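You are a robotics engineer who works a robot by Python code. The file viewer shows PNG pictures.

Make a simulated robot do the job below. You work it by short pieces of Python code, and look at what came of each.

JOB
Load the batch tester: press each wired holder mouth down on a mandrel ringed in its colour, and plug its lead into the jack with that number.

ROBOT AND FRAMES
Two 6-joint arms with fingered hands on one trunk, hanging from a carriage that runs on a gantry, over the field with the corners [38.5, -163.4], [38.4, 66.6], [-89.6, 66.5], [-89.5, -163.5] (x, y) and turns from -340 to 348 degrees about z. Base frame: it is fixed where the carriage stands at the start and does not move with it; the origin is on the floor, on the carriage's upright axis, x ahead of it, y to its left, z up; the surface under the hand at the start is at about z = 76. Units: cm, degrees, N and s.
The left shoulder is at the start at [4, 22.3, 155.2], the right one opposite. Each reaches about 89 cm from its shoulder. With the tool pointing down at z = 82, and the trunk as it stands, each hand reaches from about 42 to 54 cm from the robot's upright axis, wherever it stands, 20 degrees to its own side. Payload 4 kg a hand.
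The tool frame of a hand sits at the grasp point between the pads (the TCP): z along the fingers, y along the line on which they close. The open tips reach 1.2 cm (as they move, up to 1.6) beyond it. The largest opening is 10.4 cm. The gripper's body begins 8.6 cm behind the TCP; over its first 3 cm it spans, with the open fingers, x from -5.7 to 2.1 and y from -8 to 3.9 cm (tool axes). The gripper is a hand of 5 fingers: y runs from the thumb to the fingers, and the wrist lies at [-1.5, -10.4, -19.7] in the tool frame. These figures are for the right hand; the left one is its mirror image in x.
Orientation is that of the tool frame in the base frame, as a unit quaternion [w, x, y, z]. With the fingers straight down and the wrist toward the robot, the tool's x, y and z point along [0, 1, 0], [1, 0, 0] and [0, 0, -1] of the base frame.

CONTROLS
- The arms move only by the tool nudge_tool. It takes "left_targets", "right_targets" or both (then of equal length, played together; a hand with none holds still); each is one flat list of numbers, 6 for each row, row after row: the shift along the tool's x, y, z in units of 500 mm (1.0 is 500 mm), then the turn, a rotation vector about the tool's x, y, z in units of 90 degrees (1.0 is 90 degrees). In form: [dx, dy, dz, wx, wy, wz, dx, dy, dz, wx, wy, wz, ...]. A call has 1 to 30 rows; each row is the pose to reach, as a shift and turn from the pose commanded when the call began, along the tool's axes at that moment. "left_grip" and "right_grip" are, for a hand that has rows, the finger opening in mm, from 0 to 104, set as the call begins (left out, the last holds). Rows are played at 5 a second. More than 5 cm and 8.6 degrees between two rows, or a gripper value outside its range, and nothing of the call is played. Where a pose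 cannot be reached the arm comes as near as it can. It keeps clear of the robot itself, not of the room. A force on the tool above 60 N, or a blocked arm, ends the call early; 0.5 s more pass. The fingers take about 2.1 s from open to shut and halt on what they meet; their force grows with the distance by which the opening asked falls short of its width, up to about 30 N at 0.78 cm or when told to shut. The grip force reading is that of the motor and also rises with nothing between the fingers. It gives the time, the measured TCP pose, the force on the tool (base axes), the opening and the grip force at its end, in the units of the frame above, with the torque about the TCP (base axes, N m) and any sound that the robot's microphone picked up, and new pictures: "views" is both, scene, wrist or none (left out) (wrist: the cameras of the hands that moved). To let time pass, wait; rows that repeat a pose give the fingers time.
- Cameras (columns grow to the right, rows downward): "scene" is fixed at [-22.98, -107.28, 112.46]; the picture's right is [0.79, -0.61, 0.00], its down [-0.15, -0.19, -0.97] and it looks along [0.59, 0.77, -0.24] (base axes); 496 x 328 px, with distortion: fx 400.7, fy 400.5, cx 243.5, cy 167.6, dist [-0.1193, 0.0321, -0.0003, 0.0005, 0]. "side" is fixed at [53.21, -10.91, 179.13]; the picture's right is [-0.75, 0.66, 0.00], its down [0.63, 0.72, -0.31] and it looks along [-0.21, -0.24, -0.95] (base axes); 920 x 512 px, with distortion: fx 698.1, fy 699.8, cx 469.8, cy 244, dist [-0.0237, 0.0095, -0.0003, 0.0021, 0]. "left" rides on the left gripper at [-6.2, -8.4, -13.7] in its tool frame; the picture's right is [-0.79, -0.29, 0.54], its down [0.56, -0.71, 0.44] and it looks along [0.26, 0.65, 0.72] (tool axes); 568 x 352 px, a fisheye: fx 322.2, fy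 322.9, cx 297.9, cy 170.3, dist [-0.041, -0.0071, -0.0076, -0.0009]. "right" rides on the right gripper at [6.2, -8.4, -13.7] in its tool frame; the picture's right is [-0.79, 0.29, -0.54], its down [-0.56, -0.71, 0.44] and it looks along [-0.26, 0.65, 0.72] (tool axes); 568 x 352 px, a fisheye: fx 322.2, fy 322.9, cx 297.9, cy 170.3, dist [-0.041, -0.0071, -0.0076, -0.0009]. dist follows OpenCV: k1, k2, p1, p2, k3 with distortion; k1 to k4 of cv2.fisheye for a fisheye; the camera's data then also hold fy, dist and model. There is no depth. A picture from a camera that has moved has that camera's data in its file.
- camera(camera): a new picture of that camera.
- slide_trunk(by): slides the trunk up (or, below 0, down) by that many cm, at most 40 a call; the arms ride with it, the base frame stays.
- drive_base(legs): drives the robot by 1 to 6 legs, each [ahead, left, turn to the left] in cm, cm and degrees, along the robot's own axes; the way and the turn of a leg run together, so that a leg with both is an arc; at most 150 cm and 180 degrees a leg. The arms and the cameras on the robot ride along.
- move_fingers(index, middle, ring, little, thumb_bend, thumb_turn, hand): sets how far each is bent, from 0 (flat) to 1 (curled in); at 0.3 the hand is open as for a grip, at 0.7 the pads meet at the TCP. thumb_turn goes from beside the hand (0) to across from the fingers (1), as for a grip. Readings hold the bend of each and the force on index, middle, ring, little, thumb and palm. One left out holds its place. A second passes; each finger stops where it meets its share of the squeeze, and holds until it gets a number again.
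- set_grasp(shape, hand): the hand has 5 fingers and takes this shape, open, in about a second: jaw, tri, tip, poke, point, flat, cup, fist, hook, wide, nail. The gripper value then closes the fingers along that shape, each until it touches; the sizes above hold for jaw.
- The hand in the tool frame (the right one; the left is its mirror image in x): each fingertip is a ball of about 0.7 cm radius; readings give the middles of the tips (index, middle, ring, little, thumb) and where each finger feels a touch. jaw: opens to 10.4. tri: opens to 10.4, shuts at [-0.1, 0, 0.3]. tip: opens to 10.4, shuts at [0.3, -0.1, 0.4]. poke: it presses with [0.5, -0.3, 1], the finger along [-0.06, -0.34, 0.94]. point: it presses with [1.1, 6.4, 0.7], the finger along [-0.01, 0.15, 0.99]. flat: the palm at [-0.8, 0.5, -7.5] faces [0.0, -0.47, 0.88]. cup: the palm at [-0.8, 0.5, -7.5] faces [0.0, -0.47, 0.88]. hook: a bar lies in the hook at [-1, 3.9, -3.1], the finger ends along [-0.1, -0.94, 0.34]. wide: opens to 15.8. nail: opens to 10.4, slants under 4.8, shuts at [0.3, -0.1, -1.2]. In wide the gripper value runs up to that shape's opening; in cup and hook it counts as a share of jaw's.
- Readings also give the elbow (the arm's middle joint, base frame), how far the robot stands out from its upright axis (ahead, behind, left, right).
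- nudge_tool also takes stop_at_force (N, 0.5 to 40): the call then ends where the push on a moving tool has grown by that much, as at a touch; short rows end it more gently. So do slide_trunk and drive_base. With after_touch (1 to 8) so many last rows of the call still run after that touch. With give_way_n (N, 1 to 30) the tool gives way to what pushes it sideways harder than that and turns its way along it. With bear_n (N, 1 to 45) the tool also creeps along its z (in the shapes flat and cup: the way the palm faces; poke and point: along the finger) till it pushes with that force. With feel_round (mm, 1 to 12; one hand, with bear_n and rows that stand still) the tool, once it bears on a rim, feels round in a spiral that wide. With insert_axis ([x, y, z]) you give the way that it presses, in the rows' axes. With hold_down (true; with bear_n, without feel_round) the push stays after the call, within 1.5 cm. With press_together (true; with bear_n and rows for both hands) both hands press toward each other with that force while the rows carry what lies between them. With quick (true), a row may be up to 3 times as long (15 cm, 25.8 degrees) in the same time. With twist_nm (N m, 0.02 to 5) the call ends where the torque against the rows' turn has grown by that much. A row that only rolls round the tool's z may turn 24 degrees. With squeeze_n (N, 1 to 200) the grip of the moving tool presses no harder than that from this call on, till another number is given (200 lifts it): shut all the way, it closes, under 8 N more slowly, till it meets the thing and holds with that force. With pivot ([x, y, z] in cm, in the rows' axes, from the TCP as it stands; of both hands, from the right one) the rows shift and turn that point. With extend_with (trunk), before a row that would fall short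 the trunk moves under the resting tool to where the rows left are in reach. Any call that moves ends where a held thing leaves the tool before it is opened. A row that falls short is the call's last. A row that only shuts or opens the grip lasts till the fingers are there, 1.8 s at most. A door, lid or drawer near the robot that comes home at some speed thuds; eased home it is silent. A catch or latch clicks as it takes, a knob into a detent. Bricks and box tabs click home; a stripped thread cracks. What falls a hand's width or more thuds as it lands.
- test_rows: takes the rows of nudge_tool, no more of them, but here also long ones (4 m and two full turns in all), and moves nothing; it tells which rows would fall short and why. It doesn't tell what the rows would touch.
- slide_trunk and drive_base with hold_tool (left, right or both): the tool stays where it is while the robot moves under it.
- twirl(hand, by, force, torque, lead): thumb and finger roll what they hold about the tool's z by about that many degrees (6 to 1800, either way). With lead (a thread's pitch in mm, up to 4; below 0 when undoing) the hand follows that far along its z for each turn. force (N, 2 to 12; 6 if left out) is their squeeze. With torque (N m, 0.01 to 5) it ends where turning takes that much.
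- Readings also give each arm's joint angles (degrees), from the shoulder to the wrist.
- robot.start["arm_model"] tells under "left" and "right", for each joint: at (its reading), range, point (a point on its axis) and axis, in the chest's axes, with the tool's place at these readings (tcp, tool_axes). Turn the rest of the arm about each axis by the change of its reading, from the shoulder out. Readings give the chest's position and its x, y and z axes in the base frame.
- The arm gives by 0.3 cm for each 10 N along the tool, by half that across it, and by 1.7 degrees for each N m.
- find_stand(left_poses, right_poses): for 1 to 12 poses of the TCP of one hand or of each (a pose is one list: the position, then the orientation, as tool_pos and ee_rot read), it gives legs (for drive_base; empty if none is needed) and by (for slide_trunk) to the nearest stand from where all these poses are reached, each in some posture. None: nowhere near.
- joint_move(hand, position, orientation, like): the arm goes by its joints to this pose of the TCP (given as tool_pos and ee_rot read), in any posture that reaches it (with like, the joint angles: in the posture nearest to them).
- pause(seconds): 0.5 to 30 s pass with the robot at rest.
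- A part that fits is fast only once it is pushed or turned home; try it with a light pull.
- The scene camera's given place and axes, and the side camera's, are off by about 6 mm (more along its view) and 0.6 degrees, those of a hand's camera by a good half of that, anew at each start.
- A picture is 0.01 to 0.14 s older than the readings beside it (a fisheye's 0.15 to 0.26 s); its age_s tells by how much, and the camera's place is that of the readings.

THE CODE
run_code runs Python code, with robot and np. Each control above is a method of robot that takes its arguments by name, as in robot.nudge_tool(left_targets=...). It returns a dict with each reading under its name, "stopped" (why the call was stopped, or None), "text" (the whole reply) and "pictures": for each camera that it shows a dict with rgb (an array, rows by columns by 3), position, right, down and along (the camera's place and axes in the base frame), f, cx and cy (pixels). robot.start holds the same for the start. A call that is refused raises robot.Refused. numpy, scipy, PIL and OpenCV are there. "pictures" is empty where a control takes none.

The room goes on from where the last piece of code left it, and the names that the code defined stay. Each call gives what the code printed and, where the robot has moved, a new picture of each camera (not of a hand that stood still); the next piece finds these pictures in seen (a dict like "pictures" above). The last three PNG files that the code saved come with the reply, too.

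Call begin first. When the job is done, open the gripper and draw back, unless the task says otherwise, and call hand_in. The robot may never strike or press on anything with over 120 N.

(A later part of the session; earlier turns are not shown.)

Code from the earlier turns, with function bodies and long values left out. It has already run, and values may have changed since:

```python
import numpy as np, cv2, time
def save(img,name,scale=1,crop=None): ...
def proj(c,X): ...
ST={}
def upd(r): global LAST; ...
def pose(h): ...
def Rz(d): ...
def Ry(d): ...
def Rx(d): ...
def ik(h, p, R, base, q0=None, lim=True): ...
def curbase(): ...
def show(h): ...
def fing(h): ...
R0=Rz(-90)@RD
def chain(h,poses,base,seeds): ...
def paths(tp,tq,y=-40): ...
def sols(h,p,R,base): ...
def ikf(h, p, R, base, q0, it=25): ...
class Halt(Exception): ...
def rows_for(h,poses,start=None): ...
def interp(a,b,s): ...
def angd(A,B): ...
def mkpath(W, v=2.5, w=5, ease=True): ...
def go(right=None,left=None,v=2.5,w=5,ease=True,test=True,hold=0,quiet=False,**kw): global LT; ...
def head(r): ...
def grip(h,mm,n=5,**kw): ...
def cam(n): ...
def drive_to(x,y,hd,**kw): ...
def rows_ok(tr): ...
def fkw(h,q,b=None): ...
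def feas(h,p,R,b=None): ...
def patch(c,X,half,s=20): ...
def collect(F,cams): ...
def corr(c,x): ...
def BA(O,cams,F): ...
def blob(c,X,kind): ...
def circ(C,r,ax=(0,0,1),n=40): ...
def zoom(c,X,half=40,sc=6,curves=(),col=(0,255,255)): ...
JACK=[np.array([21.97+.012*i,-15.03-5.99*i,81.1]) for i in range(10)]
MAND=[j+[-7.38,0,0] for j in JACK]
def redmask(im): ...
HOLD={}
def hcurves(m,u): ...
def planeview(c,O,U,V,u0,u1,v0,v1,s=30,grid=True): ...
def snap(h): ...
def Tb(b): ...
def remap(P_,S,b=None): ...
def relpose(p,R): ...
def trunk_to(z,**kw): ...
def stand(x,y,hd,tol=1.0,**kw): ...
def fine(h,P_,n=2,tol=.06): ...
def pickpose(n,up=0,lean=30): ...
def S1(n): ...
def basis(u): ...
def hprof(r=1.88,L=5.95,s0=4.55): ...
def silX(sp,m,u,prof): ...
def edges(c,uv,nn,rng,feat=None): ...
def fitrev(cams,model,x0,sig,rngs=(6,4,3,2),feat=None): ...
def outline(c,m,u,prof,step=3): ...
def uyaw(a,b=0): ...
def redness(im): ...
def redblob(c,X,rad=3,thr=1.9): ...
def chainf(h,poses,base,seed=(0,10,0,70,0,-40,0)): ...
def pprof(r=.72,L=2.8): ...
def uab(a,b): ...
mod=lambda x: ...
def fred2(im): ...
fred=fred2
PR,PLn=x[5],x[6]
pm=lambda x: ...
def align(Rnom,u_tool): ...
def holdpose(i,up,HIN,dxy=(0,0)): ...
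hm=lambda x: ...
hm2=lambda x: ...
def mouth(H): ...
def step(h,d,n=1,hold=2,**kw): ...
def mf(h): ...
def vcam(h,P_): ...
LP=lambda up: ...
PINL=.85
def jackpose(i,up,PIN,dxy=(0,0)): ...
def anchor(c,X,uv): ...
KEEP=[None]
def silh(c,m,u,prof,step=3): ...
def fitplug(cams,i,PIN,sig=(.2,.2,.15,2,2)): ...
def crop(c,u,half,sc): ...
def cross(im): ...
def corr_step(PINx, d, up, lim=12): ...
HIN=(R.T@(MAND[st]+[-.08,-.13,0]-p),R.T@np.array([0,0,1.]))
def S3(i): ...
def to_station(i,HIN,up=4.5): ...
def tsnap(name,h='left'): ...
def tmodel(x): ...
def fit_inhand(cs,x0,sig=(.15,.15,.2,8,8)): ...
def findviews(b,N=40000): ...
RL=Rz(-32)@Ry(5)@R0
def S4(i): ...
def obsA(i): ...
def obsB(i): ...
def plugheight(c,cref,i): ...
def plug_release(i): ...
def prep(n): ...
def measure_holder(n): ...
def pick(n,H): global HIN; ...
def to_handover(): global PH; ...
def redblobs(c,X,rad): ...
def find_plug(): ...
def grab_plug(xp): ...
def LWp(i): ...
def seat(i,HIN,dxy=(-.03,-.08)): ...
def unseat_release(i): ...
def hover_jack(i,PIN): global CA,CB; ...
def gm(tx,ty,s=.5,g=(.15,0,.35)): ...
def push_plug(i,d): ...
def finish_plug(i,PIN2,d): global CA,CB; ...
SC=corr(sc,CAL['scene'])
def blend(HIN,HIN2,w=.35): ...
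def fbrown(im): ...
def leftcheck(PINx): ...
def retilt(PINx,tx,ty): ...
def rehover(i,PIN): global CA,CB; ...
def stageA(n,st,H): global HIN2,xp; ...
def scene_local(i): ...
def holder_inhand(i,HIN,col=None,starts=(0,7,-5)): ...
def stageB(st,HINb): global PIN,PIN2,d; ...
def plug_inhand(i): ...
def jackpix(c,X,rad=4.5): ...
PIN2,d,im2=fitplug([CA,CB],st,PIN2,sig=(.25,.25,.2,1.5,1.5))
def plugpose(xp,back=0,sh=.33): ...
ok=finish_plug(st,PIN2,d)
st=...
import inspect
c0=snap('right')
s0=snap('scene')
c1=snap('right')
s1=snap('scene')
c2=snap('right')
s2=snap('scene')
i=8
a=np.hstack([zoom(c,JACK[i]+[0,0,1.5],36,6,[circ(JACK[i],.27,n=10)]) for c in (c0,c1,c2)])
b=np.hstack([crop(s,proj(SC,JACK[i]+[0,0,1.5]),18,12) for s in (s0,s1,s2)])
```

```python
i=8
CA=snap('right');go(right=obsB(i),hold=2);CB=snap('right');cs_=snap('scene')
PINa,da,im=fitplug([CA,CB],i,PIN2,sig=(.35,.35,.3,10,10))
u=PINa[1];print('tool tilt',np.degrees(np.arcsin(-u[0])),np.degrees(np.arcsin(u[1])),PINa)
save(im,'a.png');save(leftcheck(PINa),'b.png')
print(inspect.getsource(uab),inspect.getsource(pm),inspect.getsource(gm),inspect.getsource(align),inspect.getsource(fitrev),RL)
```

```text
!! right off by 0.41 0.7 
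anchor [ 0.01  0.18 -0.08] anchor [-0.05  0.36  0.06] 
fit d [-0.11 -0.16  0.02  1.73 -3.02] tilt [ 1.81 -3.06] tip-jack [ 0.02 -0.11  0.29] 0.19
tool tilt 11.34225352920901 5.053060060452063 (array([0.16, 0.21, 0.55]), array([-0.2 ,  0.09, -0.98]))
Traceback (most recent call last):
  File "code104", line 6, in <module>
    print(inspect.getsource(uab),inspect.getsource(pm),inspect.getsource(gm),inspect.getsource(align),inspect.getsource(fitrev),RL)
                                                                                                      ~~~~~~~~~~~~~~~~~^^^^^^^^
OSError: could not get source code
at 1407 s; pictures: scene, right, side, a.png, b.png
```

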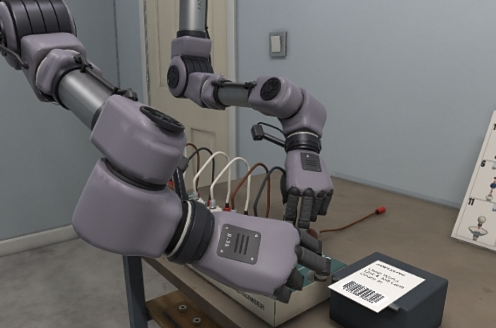

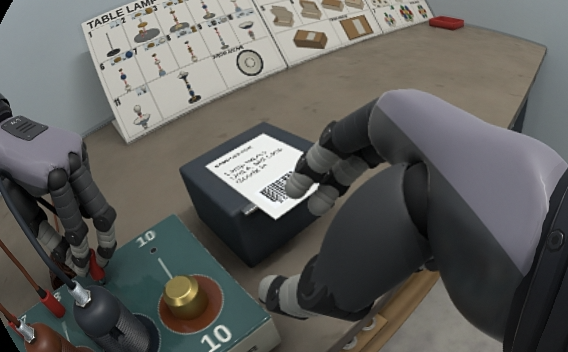

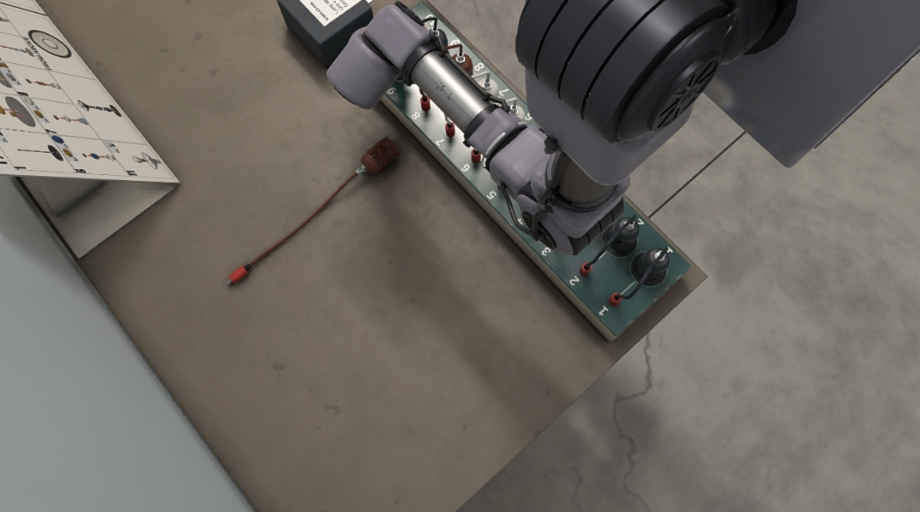

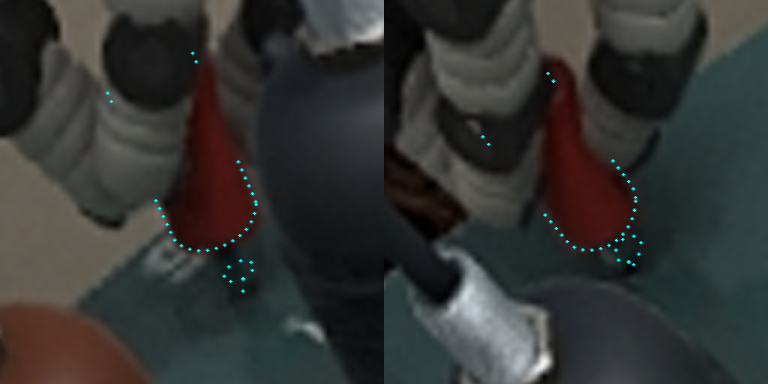

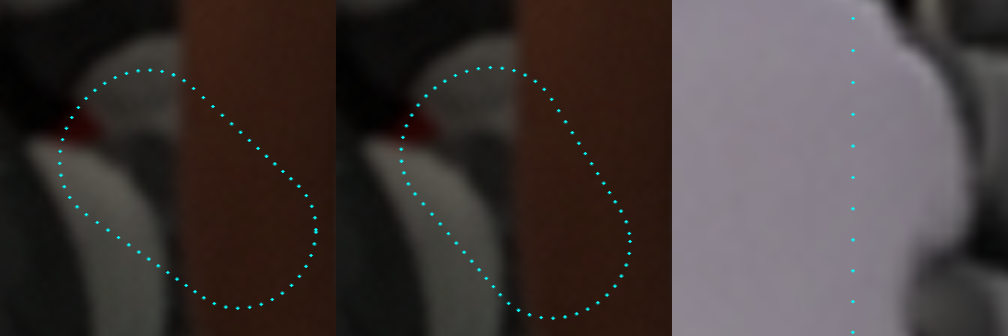

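```python
i=8;J=JACK[i]
print(pose('right'),obsB(i),ST['right_force'])
p,R=pose('left')
go(left=[(p+[0,0,2.5],R),(np.array([26,J[1]-.5,88.]),Rz(-40)@Ry(10)@R0),(np.array([28,J[1]-.5,87.5]),Rz(-80)@Ry(8)@R0)],v=1.5,w=5,hold=2);cs=[tsnap('right')]
go(left=(np.array([29,J[1]-.5,87.5]),Rz(0)@Ry(15)@R0),v=1.5,w=6,hold=2);cs.append(tsnap('right'))
x0=np.array([.3,-.1,.7,3,0])
xi,e,im=fit_inhand(cs,x0,(.3,.3,.3,8,12));print('in hand',xi,round(e,2),tmodel(xi)[:2])
save(im,'a.png');print(ST['left_finger forces'],ST['left_gripper_width'])
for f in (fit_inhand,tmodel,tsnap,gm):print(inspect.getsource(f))
```

```text
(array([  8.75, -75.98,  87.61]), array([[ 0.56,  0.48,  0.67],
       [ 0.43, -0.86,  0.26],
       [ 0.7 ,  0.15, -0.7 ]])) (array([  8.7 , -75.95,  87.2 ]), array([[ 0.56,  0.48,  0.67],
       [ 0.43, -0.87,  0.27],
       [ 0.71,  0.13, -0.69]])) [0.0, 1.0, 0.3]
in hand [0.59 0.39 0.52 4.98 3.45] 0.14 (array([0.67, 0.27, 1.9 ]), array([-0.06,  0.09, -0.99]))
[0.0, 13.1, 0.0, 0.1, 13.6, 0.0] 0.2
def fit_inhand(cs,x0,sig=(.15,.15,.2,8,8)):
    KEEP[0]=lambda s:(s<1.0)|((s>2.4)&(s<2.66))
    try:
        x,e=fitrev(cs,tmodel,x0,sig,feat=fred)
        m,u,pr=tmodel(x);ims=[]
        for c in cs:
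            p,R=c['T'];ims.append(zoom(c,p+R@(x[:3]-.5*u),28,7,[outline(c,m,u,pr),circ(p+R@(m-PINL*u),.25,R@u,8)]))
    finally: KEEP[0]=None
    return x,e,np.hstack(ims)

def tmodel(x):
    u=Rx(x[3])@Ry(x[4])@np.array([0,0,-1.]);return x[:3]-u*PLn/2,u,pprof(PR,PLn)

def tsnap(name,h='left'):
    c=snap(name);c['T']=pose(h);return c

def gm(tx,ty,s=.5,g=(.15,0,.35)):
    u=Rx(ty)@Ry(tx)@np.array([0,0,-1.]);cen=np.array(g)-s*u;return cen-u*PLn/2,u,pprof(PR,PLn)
at 1415 s; pictures: scene, left, side, a.png
```

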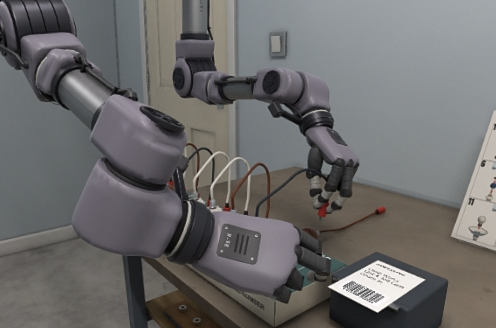

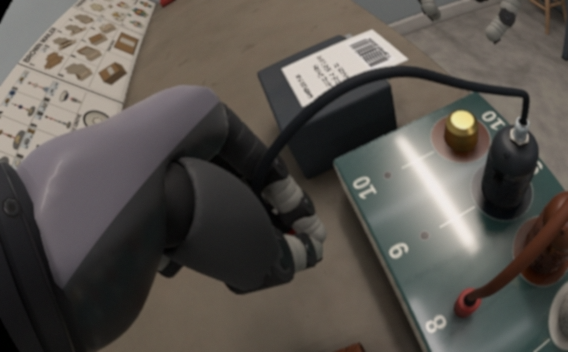

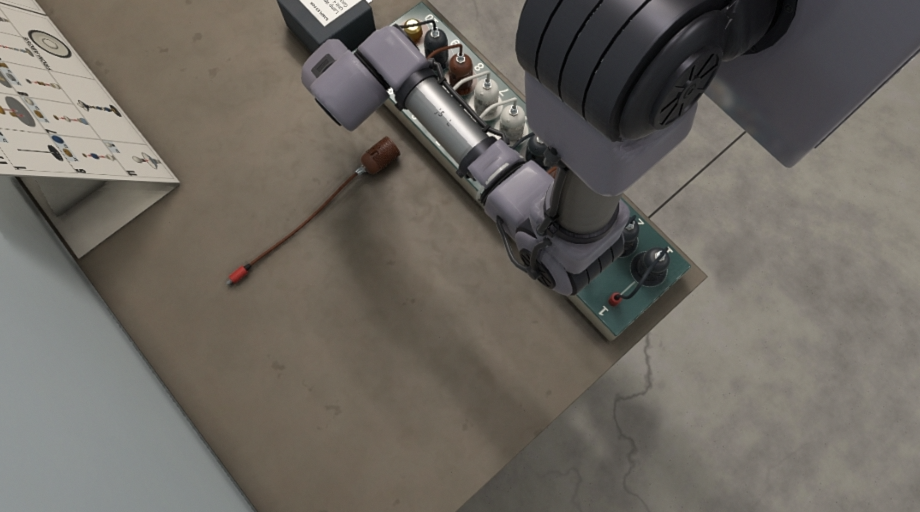

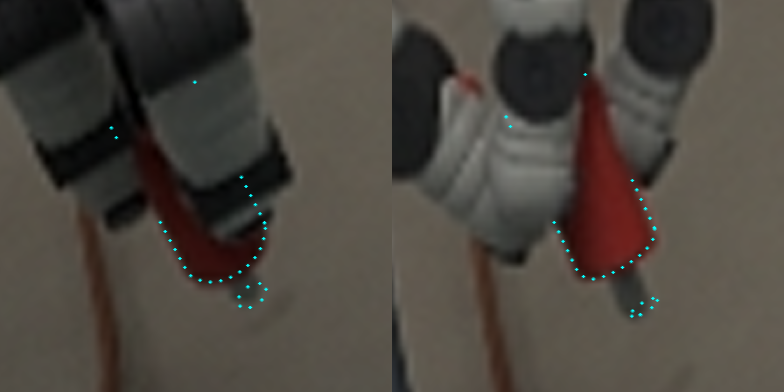

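```python
r=robot.camera(camera='right')
print({k:v for k,v in ST.items() if k.startswith('left')})
print({k:v for k,v in LAST.items() if k.startswith('left') and k not in ST})
print(LAST['text'][:2500])
p,R=pose('left')
save(np.hstack([zoom(cs[1],p+R@np.array([0,0,0.]),50,6),crop(snap('scene'),proj(SC,p),25,12),crop(snap('left'),(305,238),50,6)]),'a.png',.8)
```

```text
{'left_tool_pos': [29.09, -63.6, 87.75], 'left_ee_rot': [0.004, 0.991, -0.003, -0.131], 'left_force': [0.7, 0.3, -0.5], 'left_torque': [-0.01, -0.02, -0.02], 'left_gripper_width': 0.2, 'left_grasp_force': 15.0, 'left_shape': 'tri', 'left_bend': [0.73, 0.64, 1.0, 1.0, 0.69, 1.0], 'left_finger forces': [0.0, 13.1, 0.0, 0.1, 13.6, 0.0], 'left_fingertips': [[-0.44, -0.1, 0.11], [0.97, 1.33, 0.54], [2.72, -0.39, -6.58], [4.33, -0.71, -6.88], [0.11, -0.46, 0.2]], 'left_joint angles': [-8.8, -0.4, 0.0, 102.8, 14.4, -56.5, 0.6], 'left_elbow': [29.3, -21.93, 108.65], 'left_mean force': [0.04, -0.33, -0.64], "left joints allow a turn about the tool's z of": [130.0, -30.0], 'left_touch': [None, [0.95, 1.28, 0.49], None, None, [0.25, -0.22, 0.31]]}
{}
time_s: 1415.0
left_tool_pos: [29.09, -63.6, 87.75]
left_ee_rot: [0.004, 0.991, -0.003, -0.131]
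left_force: [0.7, 0.3, -0.5]
left_mean force: [0.04, -0.33, -0.64]
left_torque: [-0.01, -0.02, -0.02]
left_gripper_width: 0.2
left_grasp_force: 15.0
left_shape: tri
left_bend: [0.73, 0.64, 1.0, 1.0, 0.69, 1.0]
left_finger forces: [0.0, 13.1, 0.0, 0.1, 13.6, 0.0]
left_fingertips: [[-0.44, -0.1, 0.11], [0.97, 1.33, 0.54], [2.72, -0.39, -6.58], [4.33, -0.71, -6.88], [0.11, -0.46, 0.2]]
left_touch: [-, [0.95, 1.28, 0.49], -, -, [0.25, -0.22, 0.31]]
left_joint angles: [-8.8, -0.4, 0.0, 102.8, 14.4, -56.5, 0.6]
left_elbow: [29.3, -21.93, 108.65]
right_tool_pos: [8.75, -75.98, 87.6]
right_ee_rot: [-0.032, 0.884, 0.259, 0.388]
right_force: [-0.2, -0.3, 0.5]
right_mean force: [-0.36, -0.02, -0.08]
right_torque: [0.04, -0.01, 0.01]
right_gripper_width: 4.86
right_grasp_force: 0.0
right_shape: tri
right_bend: [0.51, 0.51, 0.95, 0.96, 0.5, 1.0]
right_finger forces: [0.1, 0.0, 0.0, 0.0, 0.0, 0.0]
right_fingertips: [[0.77, 3.09, 0.43], [-0.98, 3.02, 0.39], [-2.68, -0.69, -5.54], [-4.15, -1.02, -6.25], [0.02, -3.16, 0.33]]
right_joint angles: [34.3, -6.6, 0.0, 37.4, 61.9, -58.7, -42.3]
right_elbow: [-10.78, -46.03, 116.55]
left joints allow a turn about the tool's z of: [130.0, -30.0]
trunk travel left (down, up): [-60.5, 19.5]
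robot x, y, heading: [7.61, -20.07, -90.0]
stands out: [63.1, 9.4, 32.7, 28.4]
chest position: [7.51, -20.12, 143.29]
chest axes: [[-0.0001, -1.0, 0.0], [1.0, -0.0001, 0.0001], [-0.0001, 0.0, 1.0]]
at 1415 s; pictures: a.png
```

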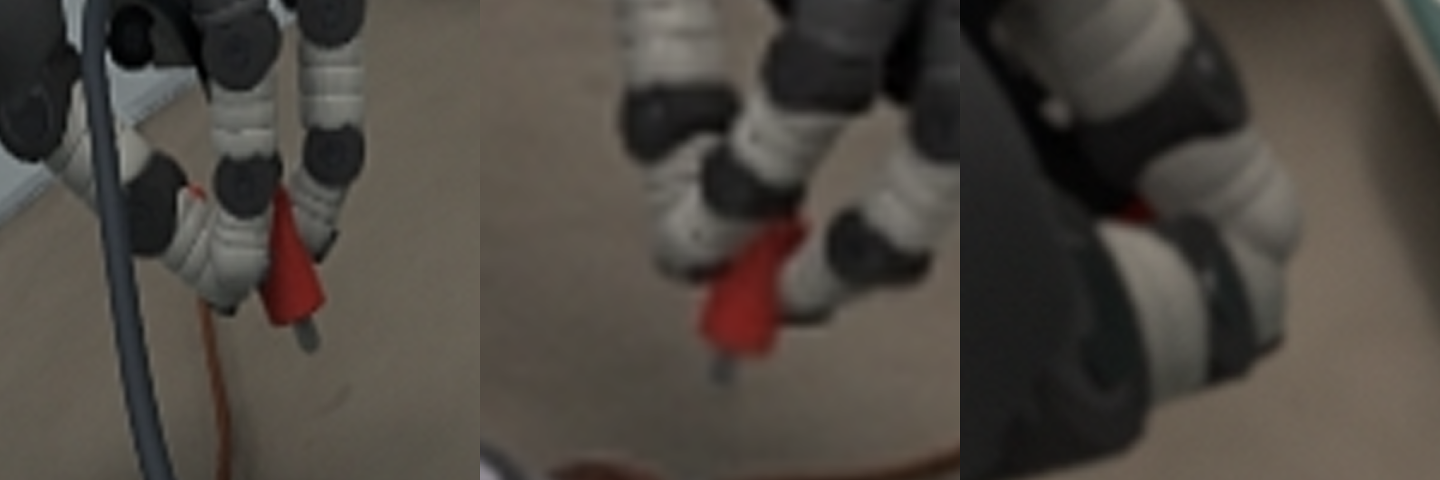

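```python
def ov(cs,x,half=24,sc=12,draw=True):
    m,u,pr=tmodel(x);ims=[]
    for c in cs:
        p,R=c['T'];k=KEEP[0];KEEP[0]=None
        pinpts=np.array([p+R@(m-s*u) for s in np.linspace(0,PINL,5)])
        ims.append(zoom(c,p+R@(x[:3]-.6*u),half,sc,[outline(c,m,u,pr),pinpts] if draw else []))
    return np.hstack(ims)
KEEP[0]=lambda s:(s<1.0)|((s>2.4)&(s<2.66))
for tx,ty in ((0,9),(3.5,5),(-3,9)):
    x_,e_=fitrev(cs,tmodel,np.array([.6,.45,.5,ty,tx]),(.3,.3,.3,.05,.05),feat=fred);print(x_,e_)
    if (tx,ty)==(0,9): xb=x_
KEEP[0]=None
save(np.vstack([ov(cs,xb),ov(cs,xb,draw=False)]),'a.png')
print(RL, Rz(-30)@Ry(10)@R0)
```

```text
[0.65 0.45 0.53 9.   0.  ] 0.1157135677547578
[0.6  0.4  0.51 5.   3.5 ] 0.11760833595213516
[ 0.69  0.45  0.55  9.   -3.  ] 0.12873899375070755
[[ 0.84 -0.53 -0.07]
 [-0.53 -0.85  0.05]
 [-0.09 -0.   -1.  ]] [[ 0.85 -0.5  -0.15]
 [-0.49 -0.87  0.09]
 [-0.17 -0.   -0.98]]
at 1415 s; pictures: a.png
```

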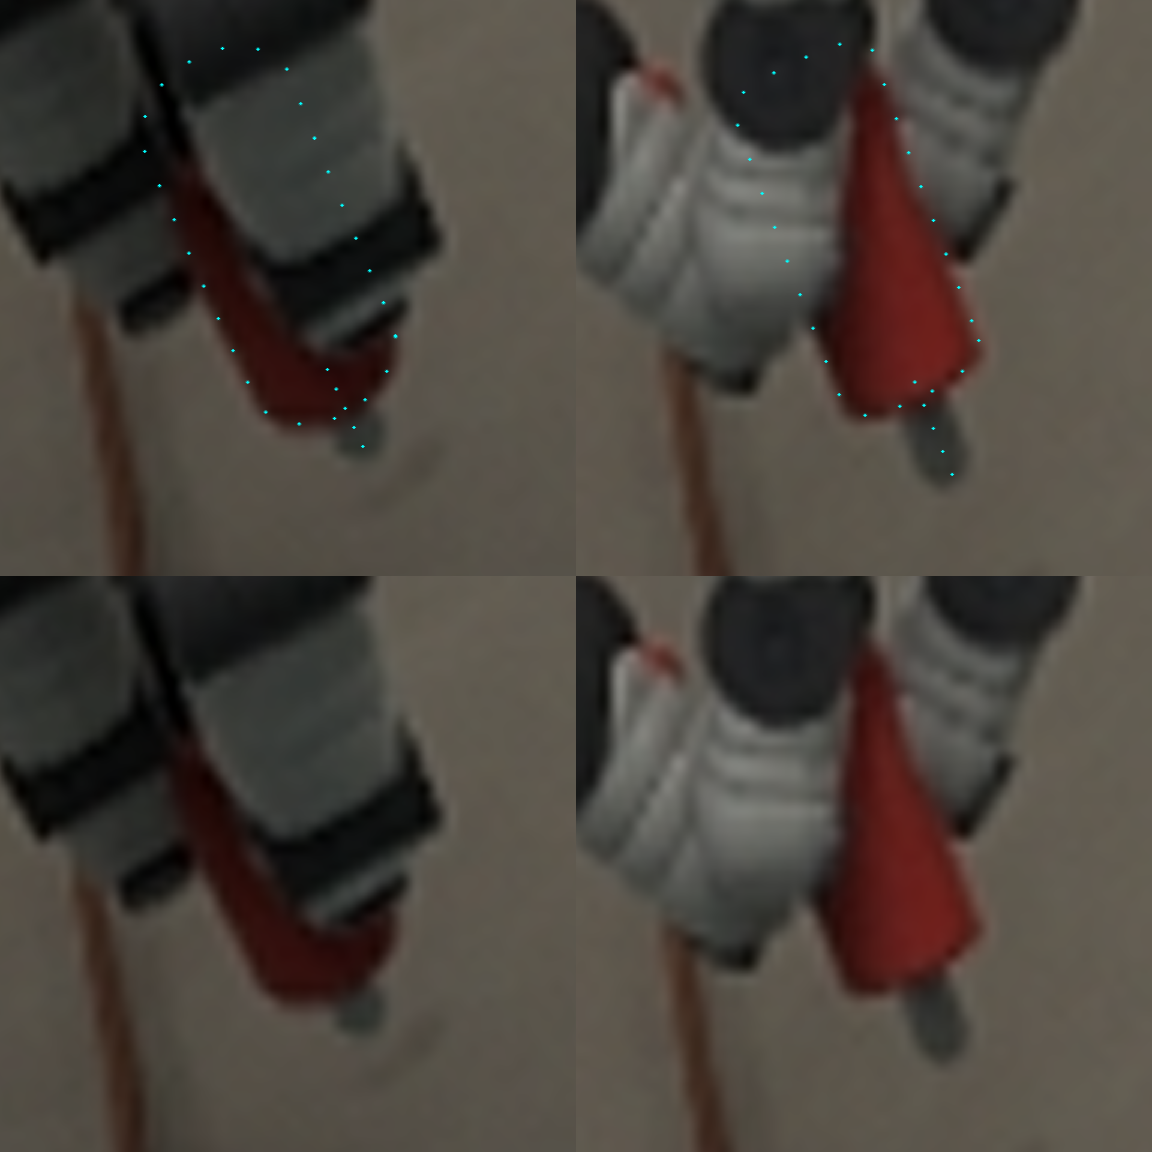

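```python
x=np.array([.65,.45,.53,9.5,0]);PIN=(x[:3],tmodel(x)[1])
RL0=RL.copy();RL=Rz(-10)@RL0
print(jackpose(8,.7,PIN))
PIN2,d,im2=hover_jack(8,PIN);RL=RL0
print(PIN2,LAST.get('left_touch'),ST['left_finger forces'],ST['left_fingertips'],mf('left'))
s=snap('scene')
save(np.hstack([im2,crop(s,proj(SC,JACK[8]+[0,0,2.5]),16,12)]),'a.png')
```

```text
(array([ 21.94, -62.12,  84.49]), array([[ 0.74, -0.67, -0.11],
       [-0.67, -0.73, -0.12],
       [ 0.  ,  0.17, -0.99]]))
anchor [-0.11 -0.08 -0.14] anchor [-0.05  0.13 -0.02] 
fit d [-0.12  0.06  0.09  0.01 -0.04] tilt [ 0.05 -0.03] tip-jack [-0.09  0.23  0.49] 0.2
(array([0.53, 0.5 , 0.45]), array([-0.  ,  0.17, -0.99])) [None, [0.89, 1.25, 0.46], None, None, [0.22, -0.25, 0.35]] [0.0, 12.9, 0.0, 0.1, 13.5, 0.1] [[-0.44, -0.1, 0.11], [0.97, 1.33, 0.54], [2.72, -0.39, -6.58], [4.33, -0.71, -6.88], [0.11, -0.46, 0.2]] [ 0.25  0.08 -0.25]
at 1421 s; pictures: scene, right, left, side, a.png
```

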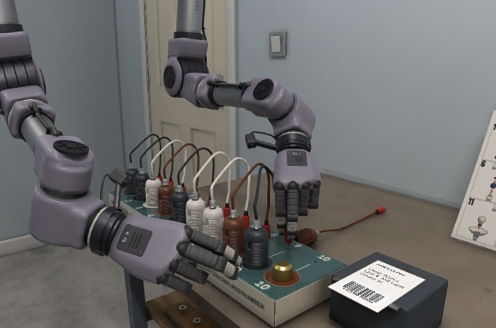

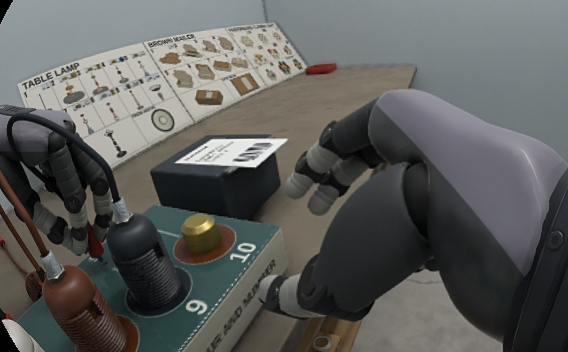

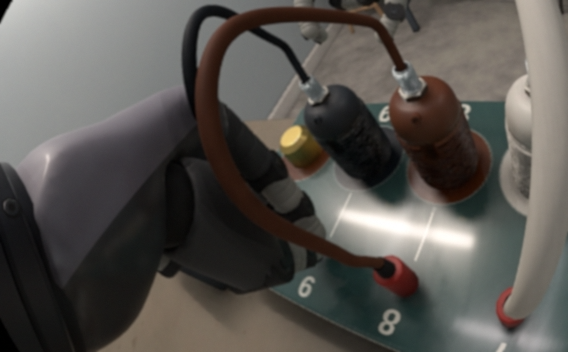

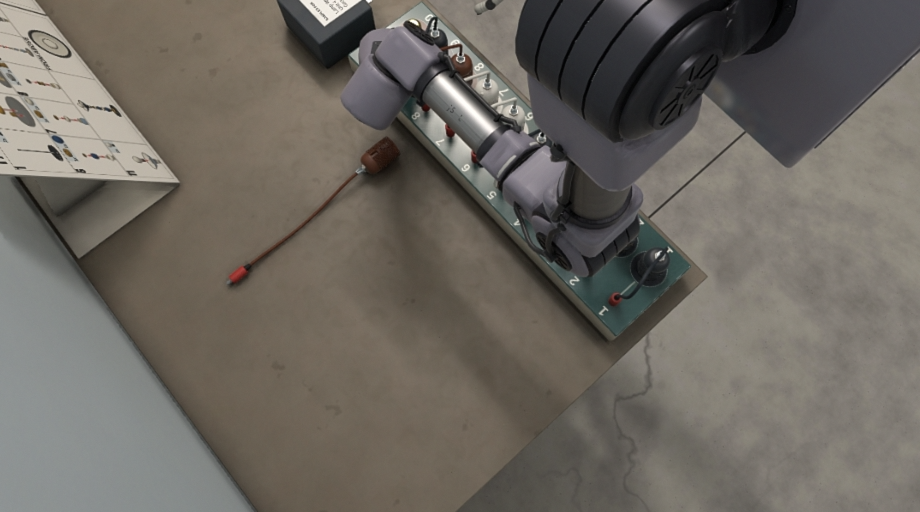

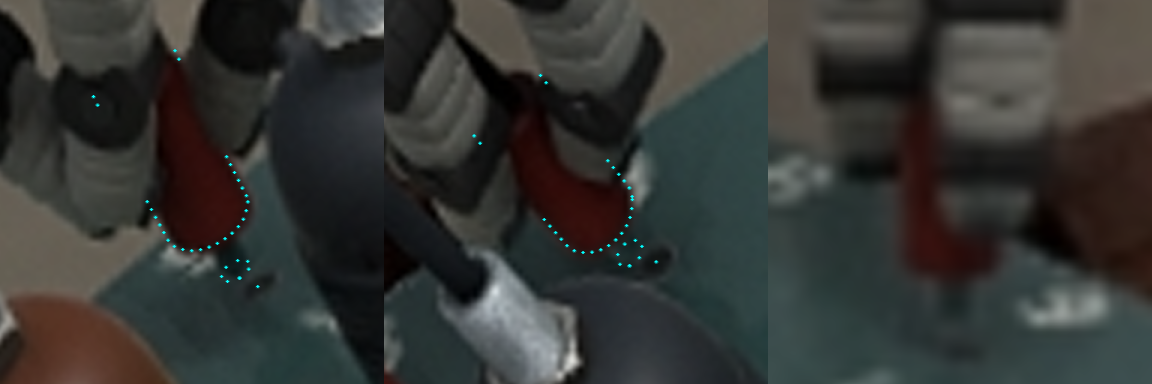

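```python
def push2(i,d,zt=.2,nmax=16,Fmax=15):
    step('left',[-d[0],-d[1],zt-d[2]],2,1)
    F=np.zeros(3);ok=False;g0=None
    for k in range(nmax):
        lat=np.clip(F[:2]*.012,-.06,.06)*(np.hypot(*F[:2])>.8)
        r=step('left',[lat[0],lat[1],-.15],1,3);zt-=.15;F=mf('left');h=np.nan
        if F[2]>3: x,im=plugheight(snap('right'),CA,i);h=x[2]
        ft=np.array(ST['left_fingertips']);g=ft[1,1]-ft[4,1];g0=g if g0 is None else g0
        print(round(zt,2),F.round(1),round(h,2),round(g,2),ST['left_finger forces'],r.get('sound'))
        if r['stopped']: print(r['stopped']);break
        if F[2]>13 and h<.06: ok=True;break
        if F[2]>Fmax or (F[2]>6 and h>.7) or np.hypot(*F[:2])>5 or g<g0-.25: break
    return ok
ok=push2(8,d);print(ok)
c=snap('right');x,im=plugheight(c,CA,8);print(x)
save(np.hstack([im,crop(snap('scene'),proj(SC,JACK[8]+[0,0,2]),20,12)]),'a.png')
```

```text
0.05 [ 0.1 -0.2 -0.1] nan 1.79 [0.0, 13.0, 0.1, 0.1, 13.5, 0.0] None
-0.1 [-0.2  0.4  0.2] nan 1.79 [9.2, 13.5, 0.0, 0.0, 13.7, 0.0] None
-0.25 [-0.   0.6  1.3] nan 1.79 [9.0, 13.4, 0.0, 0.0, 13.8, 0.0] None
-0.4 [-0.4  2.1  4.1] 0.63 1.79 [10.0, 13.7, 0.1, 0.0, 14.6, 0.1] None
-0.55 [-0.8  1.9  3.8] 0.63 1.79 [10.1, 13.6, 0.0, 0.1, 14.5, 0.0] None
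-0.7 [0.2 1.8 5.5] 0.49 1.9 [9.7, 13.7, 0.1, 0.0, 15.3, 0.0] None
-0.85 [-0.2  2.   6.9] 0.43 1.9 [10.0, 14.1, 0.1, 0.0, 15.9, 0.0] None
-1.0 [0.1 2.6 8.6] 0.38 1.9 [9.9, 14.0, 0.0, 0.0, 16.6, 0.1] None
-1.15 [-0.1  2.6  8.6] 0.19 1.9 [9.9, 14.0, 0.0, 0.1, 17.3, 0.0] None
-1.3 [0.4 3.  8. ] 0.05 1.9 [9.9, 13.9, 0.1, 0.1, 17.3, 0.1] None
-1.45 [-0.   2.2  9.2] -0.03 1.9 [9.0, 13.8, 0.0, 0.1, 17.3, 0.0] None
-1.6 [-0.1  3.6 14. ] -0.05 1.9 [10.3, 14.8, 0.0, 0.0, 18.4, 0.0] None
True
[-0.   -0.1  -0.04  0.33 -0.01]
at 1432 s; pictures: scene, left, side, a.png
```

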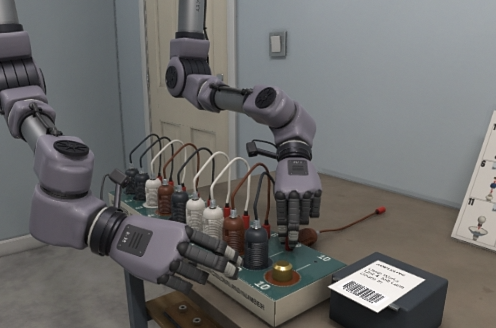

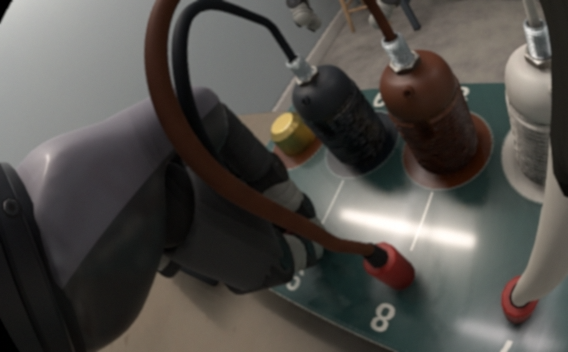

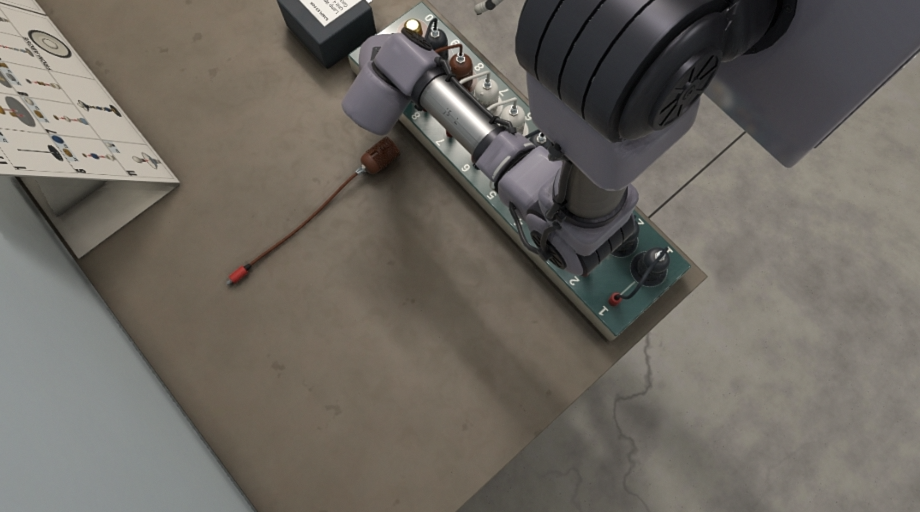

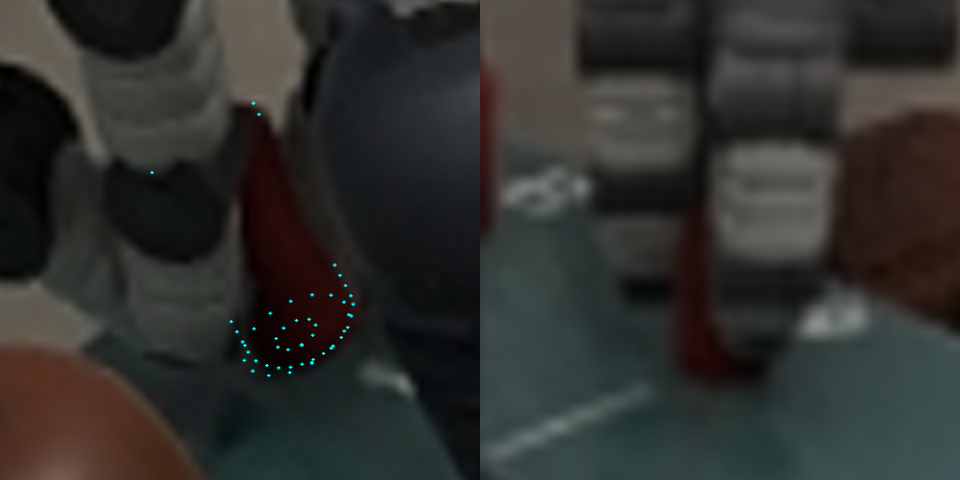

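```python
plug_release(8)
c=snap('right');x,im=plugheight(c,CA,8);print('final',x)
save(np.hstack([im,zoom(c,JACK[8]+[-3,0,5],80,3),crop(snap('scene'),proj(SC,JACK[8]+[-3,0,6]),40,6)]),'b.png')
```

```text
final [-0.   -0.09 -0.04  0.11 -0.01]
at 1438 s; pictures: scene, left, side, b.png
```

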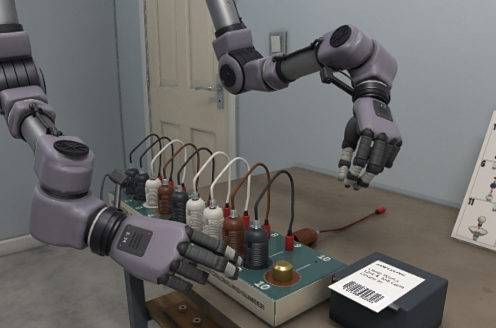

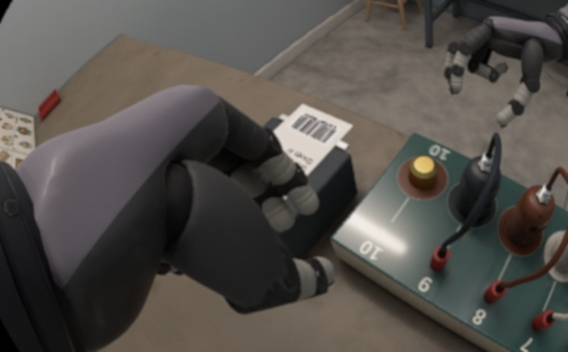

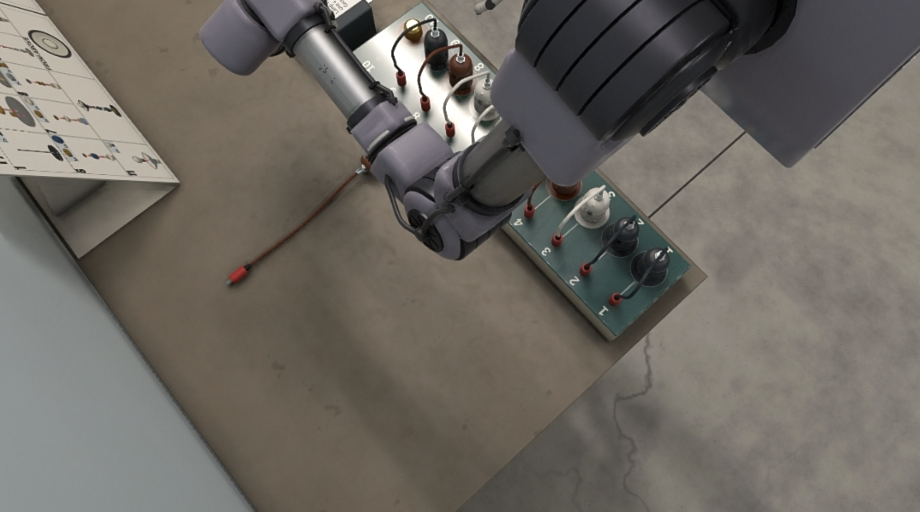

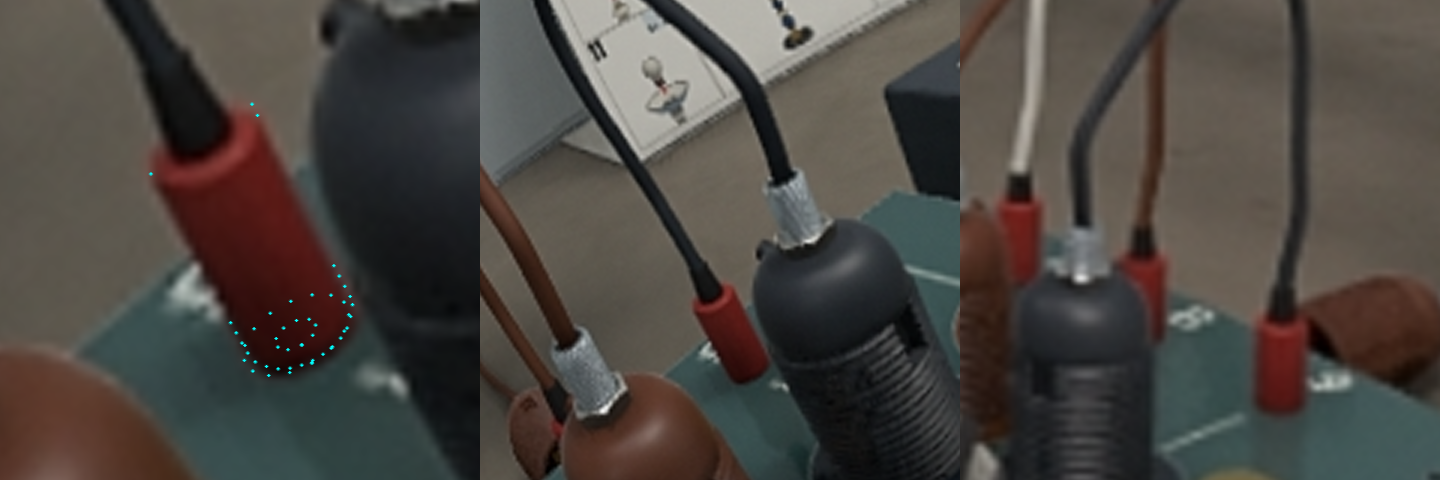

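```python
n='H';st=9; H,im=prep(n); save(im,'a.png',.7);print(H,HOLD[n])
```

```text
H shift [ 0.02 -0.31  0.89] 0.25
(array([ 29.82, -56.69,  77.97]), array([1.  , 0.01, 0.  ])) (array([ 29.8 , -56.38,  77.97]), array([ 1.  , -0.01,  0.  ]))
at 1454 s; pictures: scene, right, left, side, a.png
```

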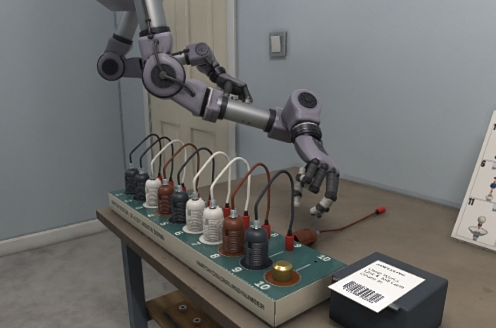

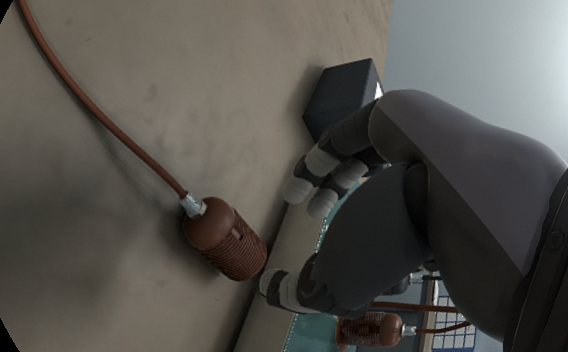

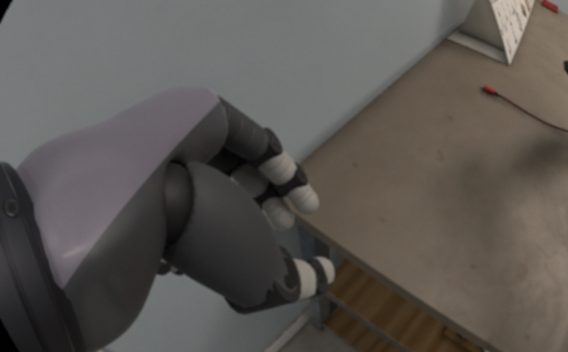

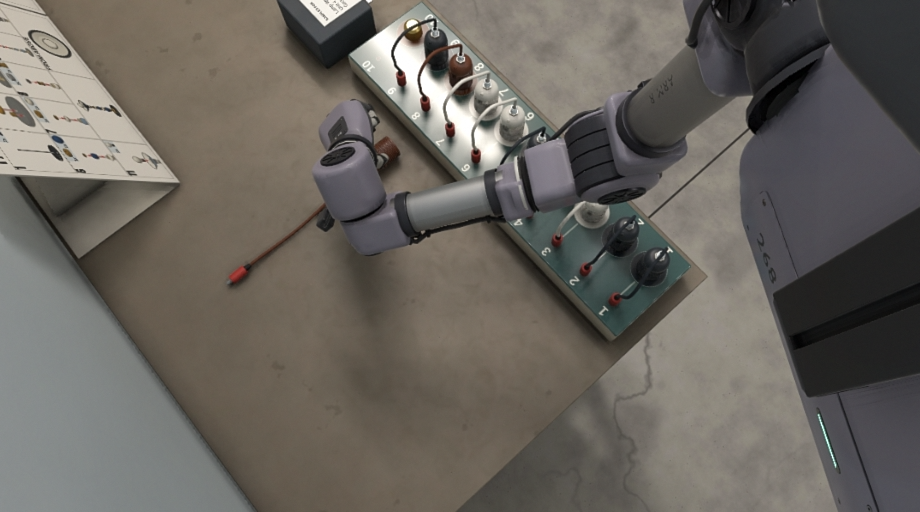

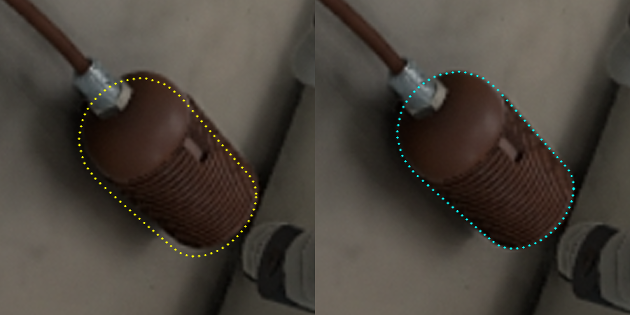

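```python
pick(n,H);to_handover();xp,im0=find_plug();save(im0,'a.png')
try:
    im1=grab_plug(xp)
except Halt as e: print('halt',e)
print(ST['left_fingertips'],ST['left_finger forces'])
p,R=pose('left')
save(np.hstack([zoom(snap('right'),p+R@np.array([0,0,.8]),33,6),crop(snap('left'),(305,238),33,6)]),'b.png')
```

```text
at [-0.03 -0.02 -0.  ] [-0.8, 0.6, 0.3] [0.0, 0.1, 0.0, 0.1, 0.0, 0.0]
grip 2.78 [9.6, 9.0, 0.0, 0.0, 17.7, 0.0] [[0.62, 1.69, 0.4], [-0.88, 1.54, 0.47], None, None, [-0.03, -1.93, 0.32]]
plug [ 36.74 -51.43  99.27   1.95  -1.72] miss 0.02 off [ 0.75 -0.26 -0.52] 0.18
refit [ 0.03  0.02  0.02 -1.67  0.56] 0.18
plug grip 0.8 [6.4, 7.2, 0.0, 0.0, 13.3, 0.0] [[-0.28, 0.75, 0.27], [0.74, 0.86, 0.42], None, None, [0.09, -0.41, 0.29]]
[[-0.63, 1.11, 0.39], [1.04, 1.08, 0.39], [2.72, -0.47, -6.48], [4.32, -0.82, -7.02], [0.06, -1.01, 0.31]] [6.4, 7.2, 0.0, 0.0, 13.3, 0.0]
at 1497 s; pictures: scene, right, left, side, a.png, b.png
```

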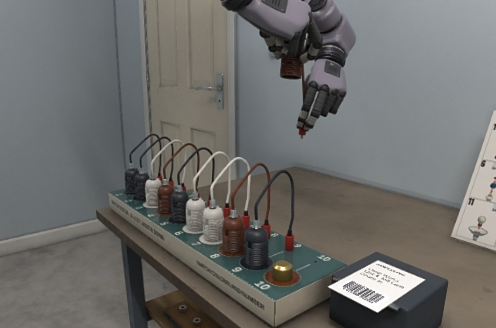

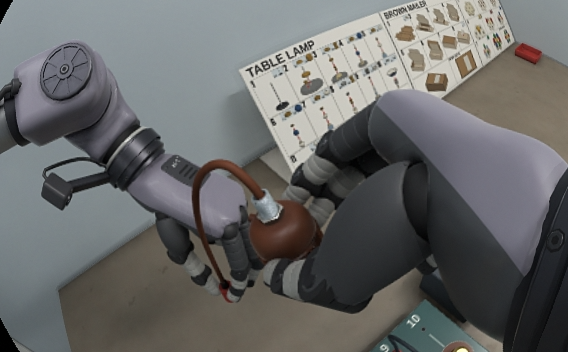

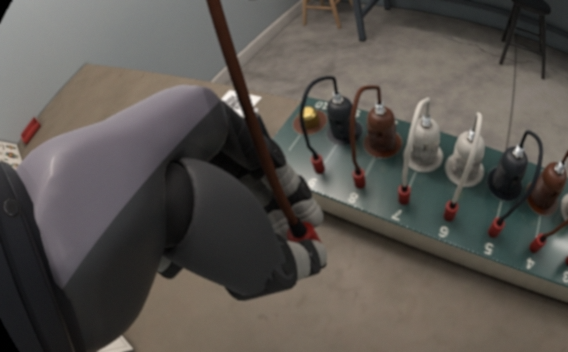

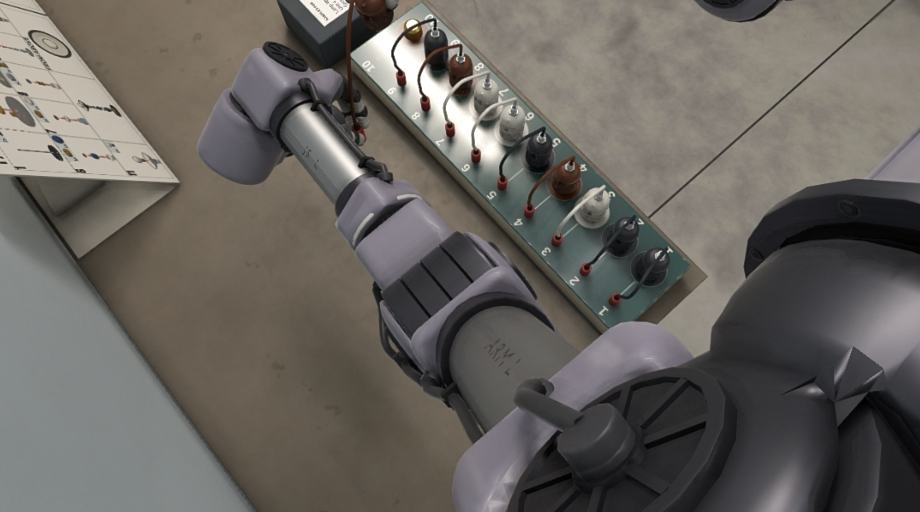

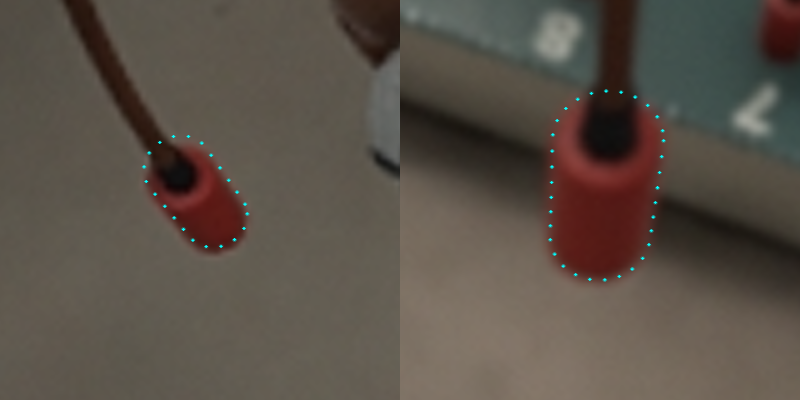

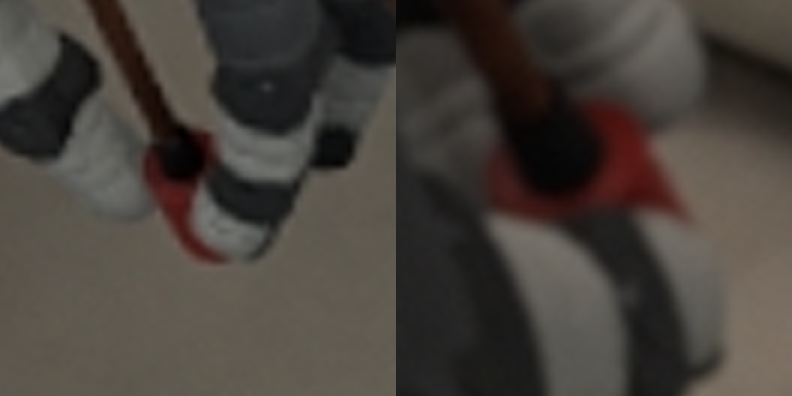

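```python
cr=tsnap('right');cl=tsnap('left');sc_=snap('scene');p,R=pose('left')
ims=[]
for zc in (.7,1.1):
    x=np.array([.17,0,zc,0,9]);ims.append(ov([cr,cl],x,30,6))
ims=np.vstack(ims)
save(np.hstack([ims,crop(sc_,proj(SC,p),20,18)]),'a.png')
print(LWp(9),holdpose(9,4.2,HIN),MAND[9],JACK[9])
```

```text
(array([ 31.5 , -69.94,  92.  ]), array([[ 0.8 , -0.47, -0.37],
       [-0.43, -0.88,  0.2 ],
       [-0.42, -0.  , -0.91]])) (array([ 14.46, -69.03,  88.83]), array([[ 0.47,  0.34,  0.81],
       [ 0.18, -0.94,  0.29],
       [ 0.86,  0.01, -0.5 ]])) [ 14.7  -68.94  81.1 ] [ 22.08 -68.94  81.1 ]
at 1497 s; pictures: a.png
```

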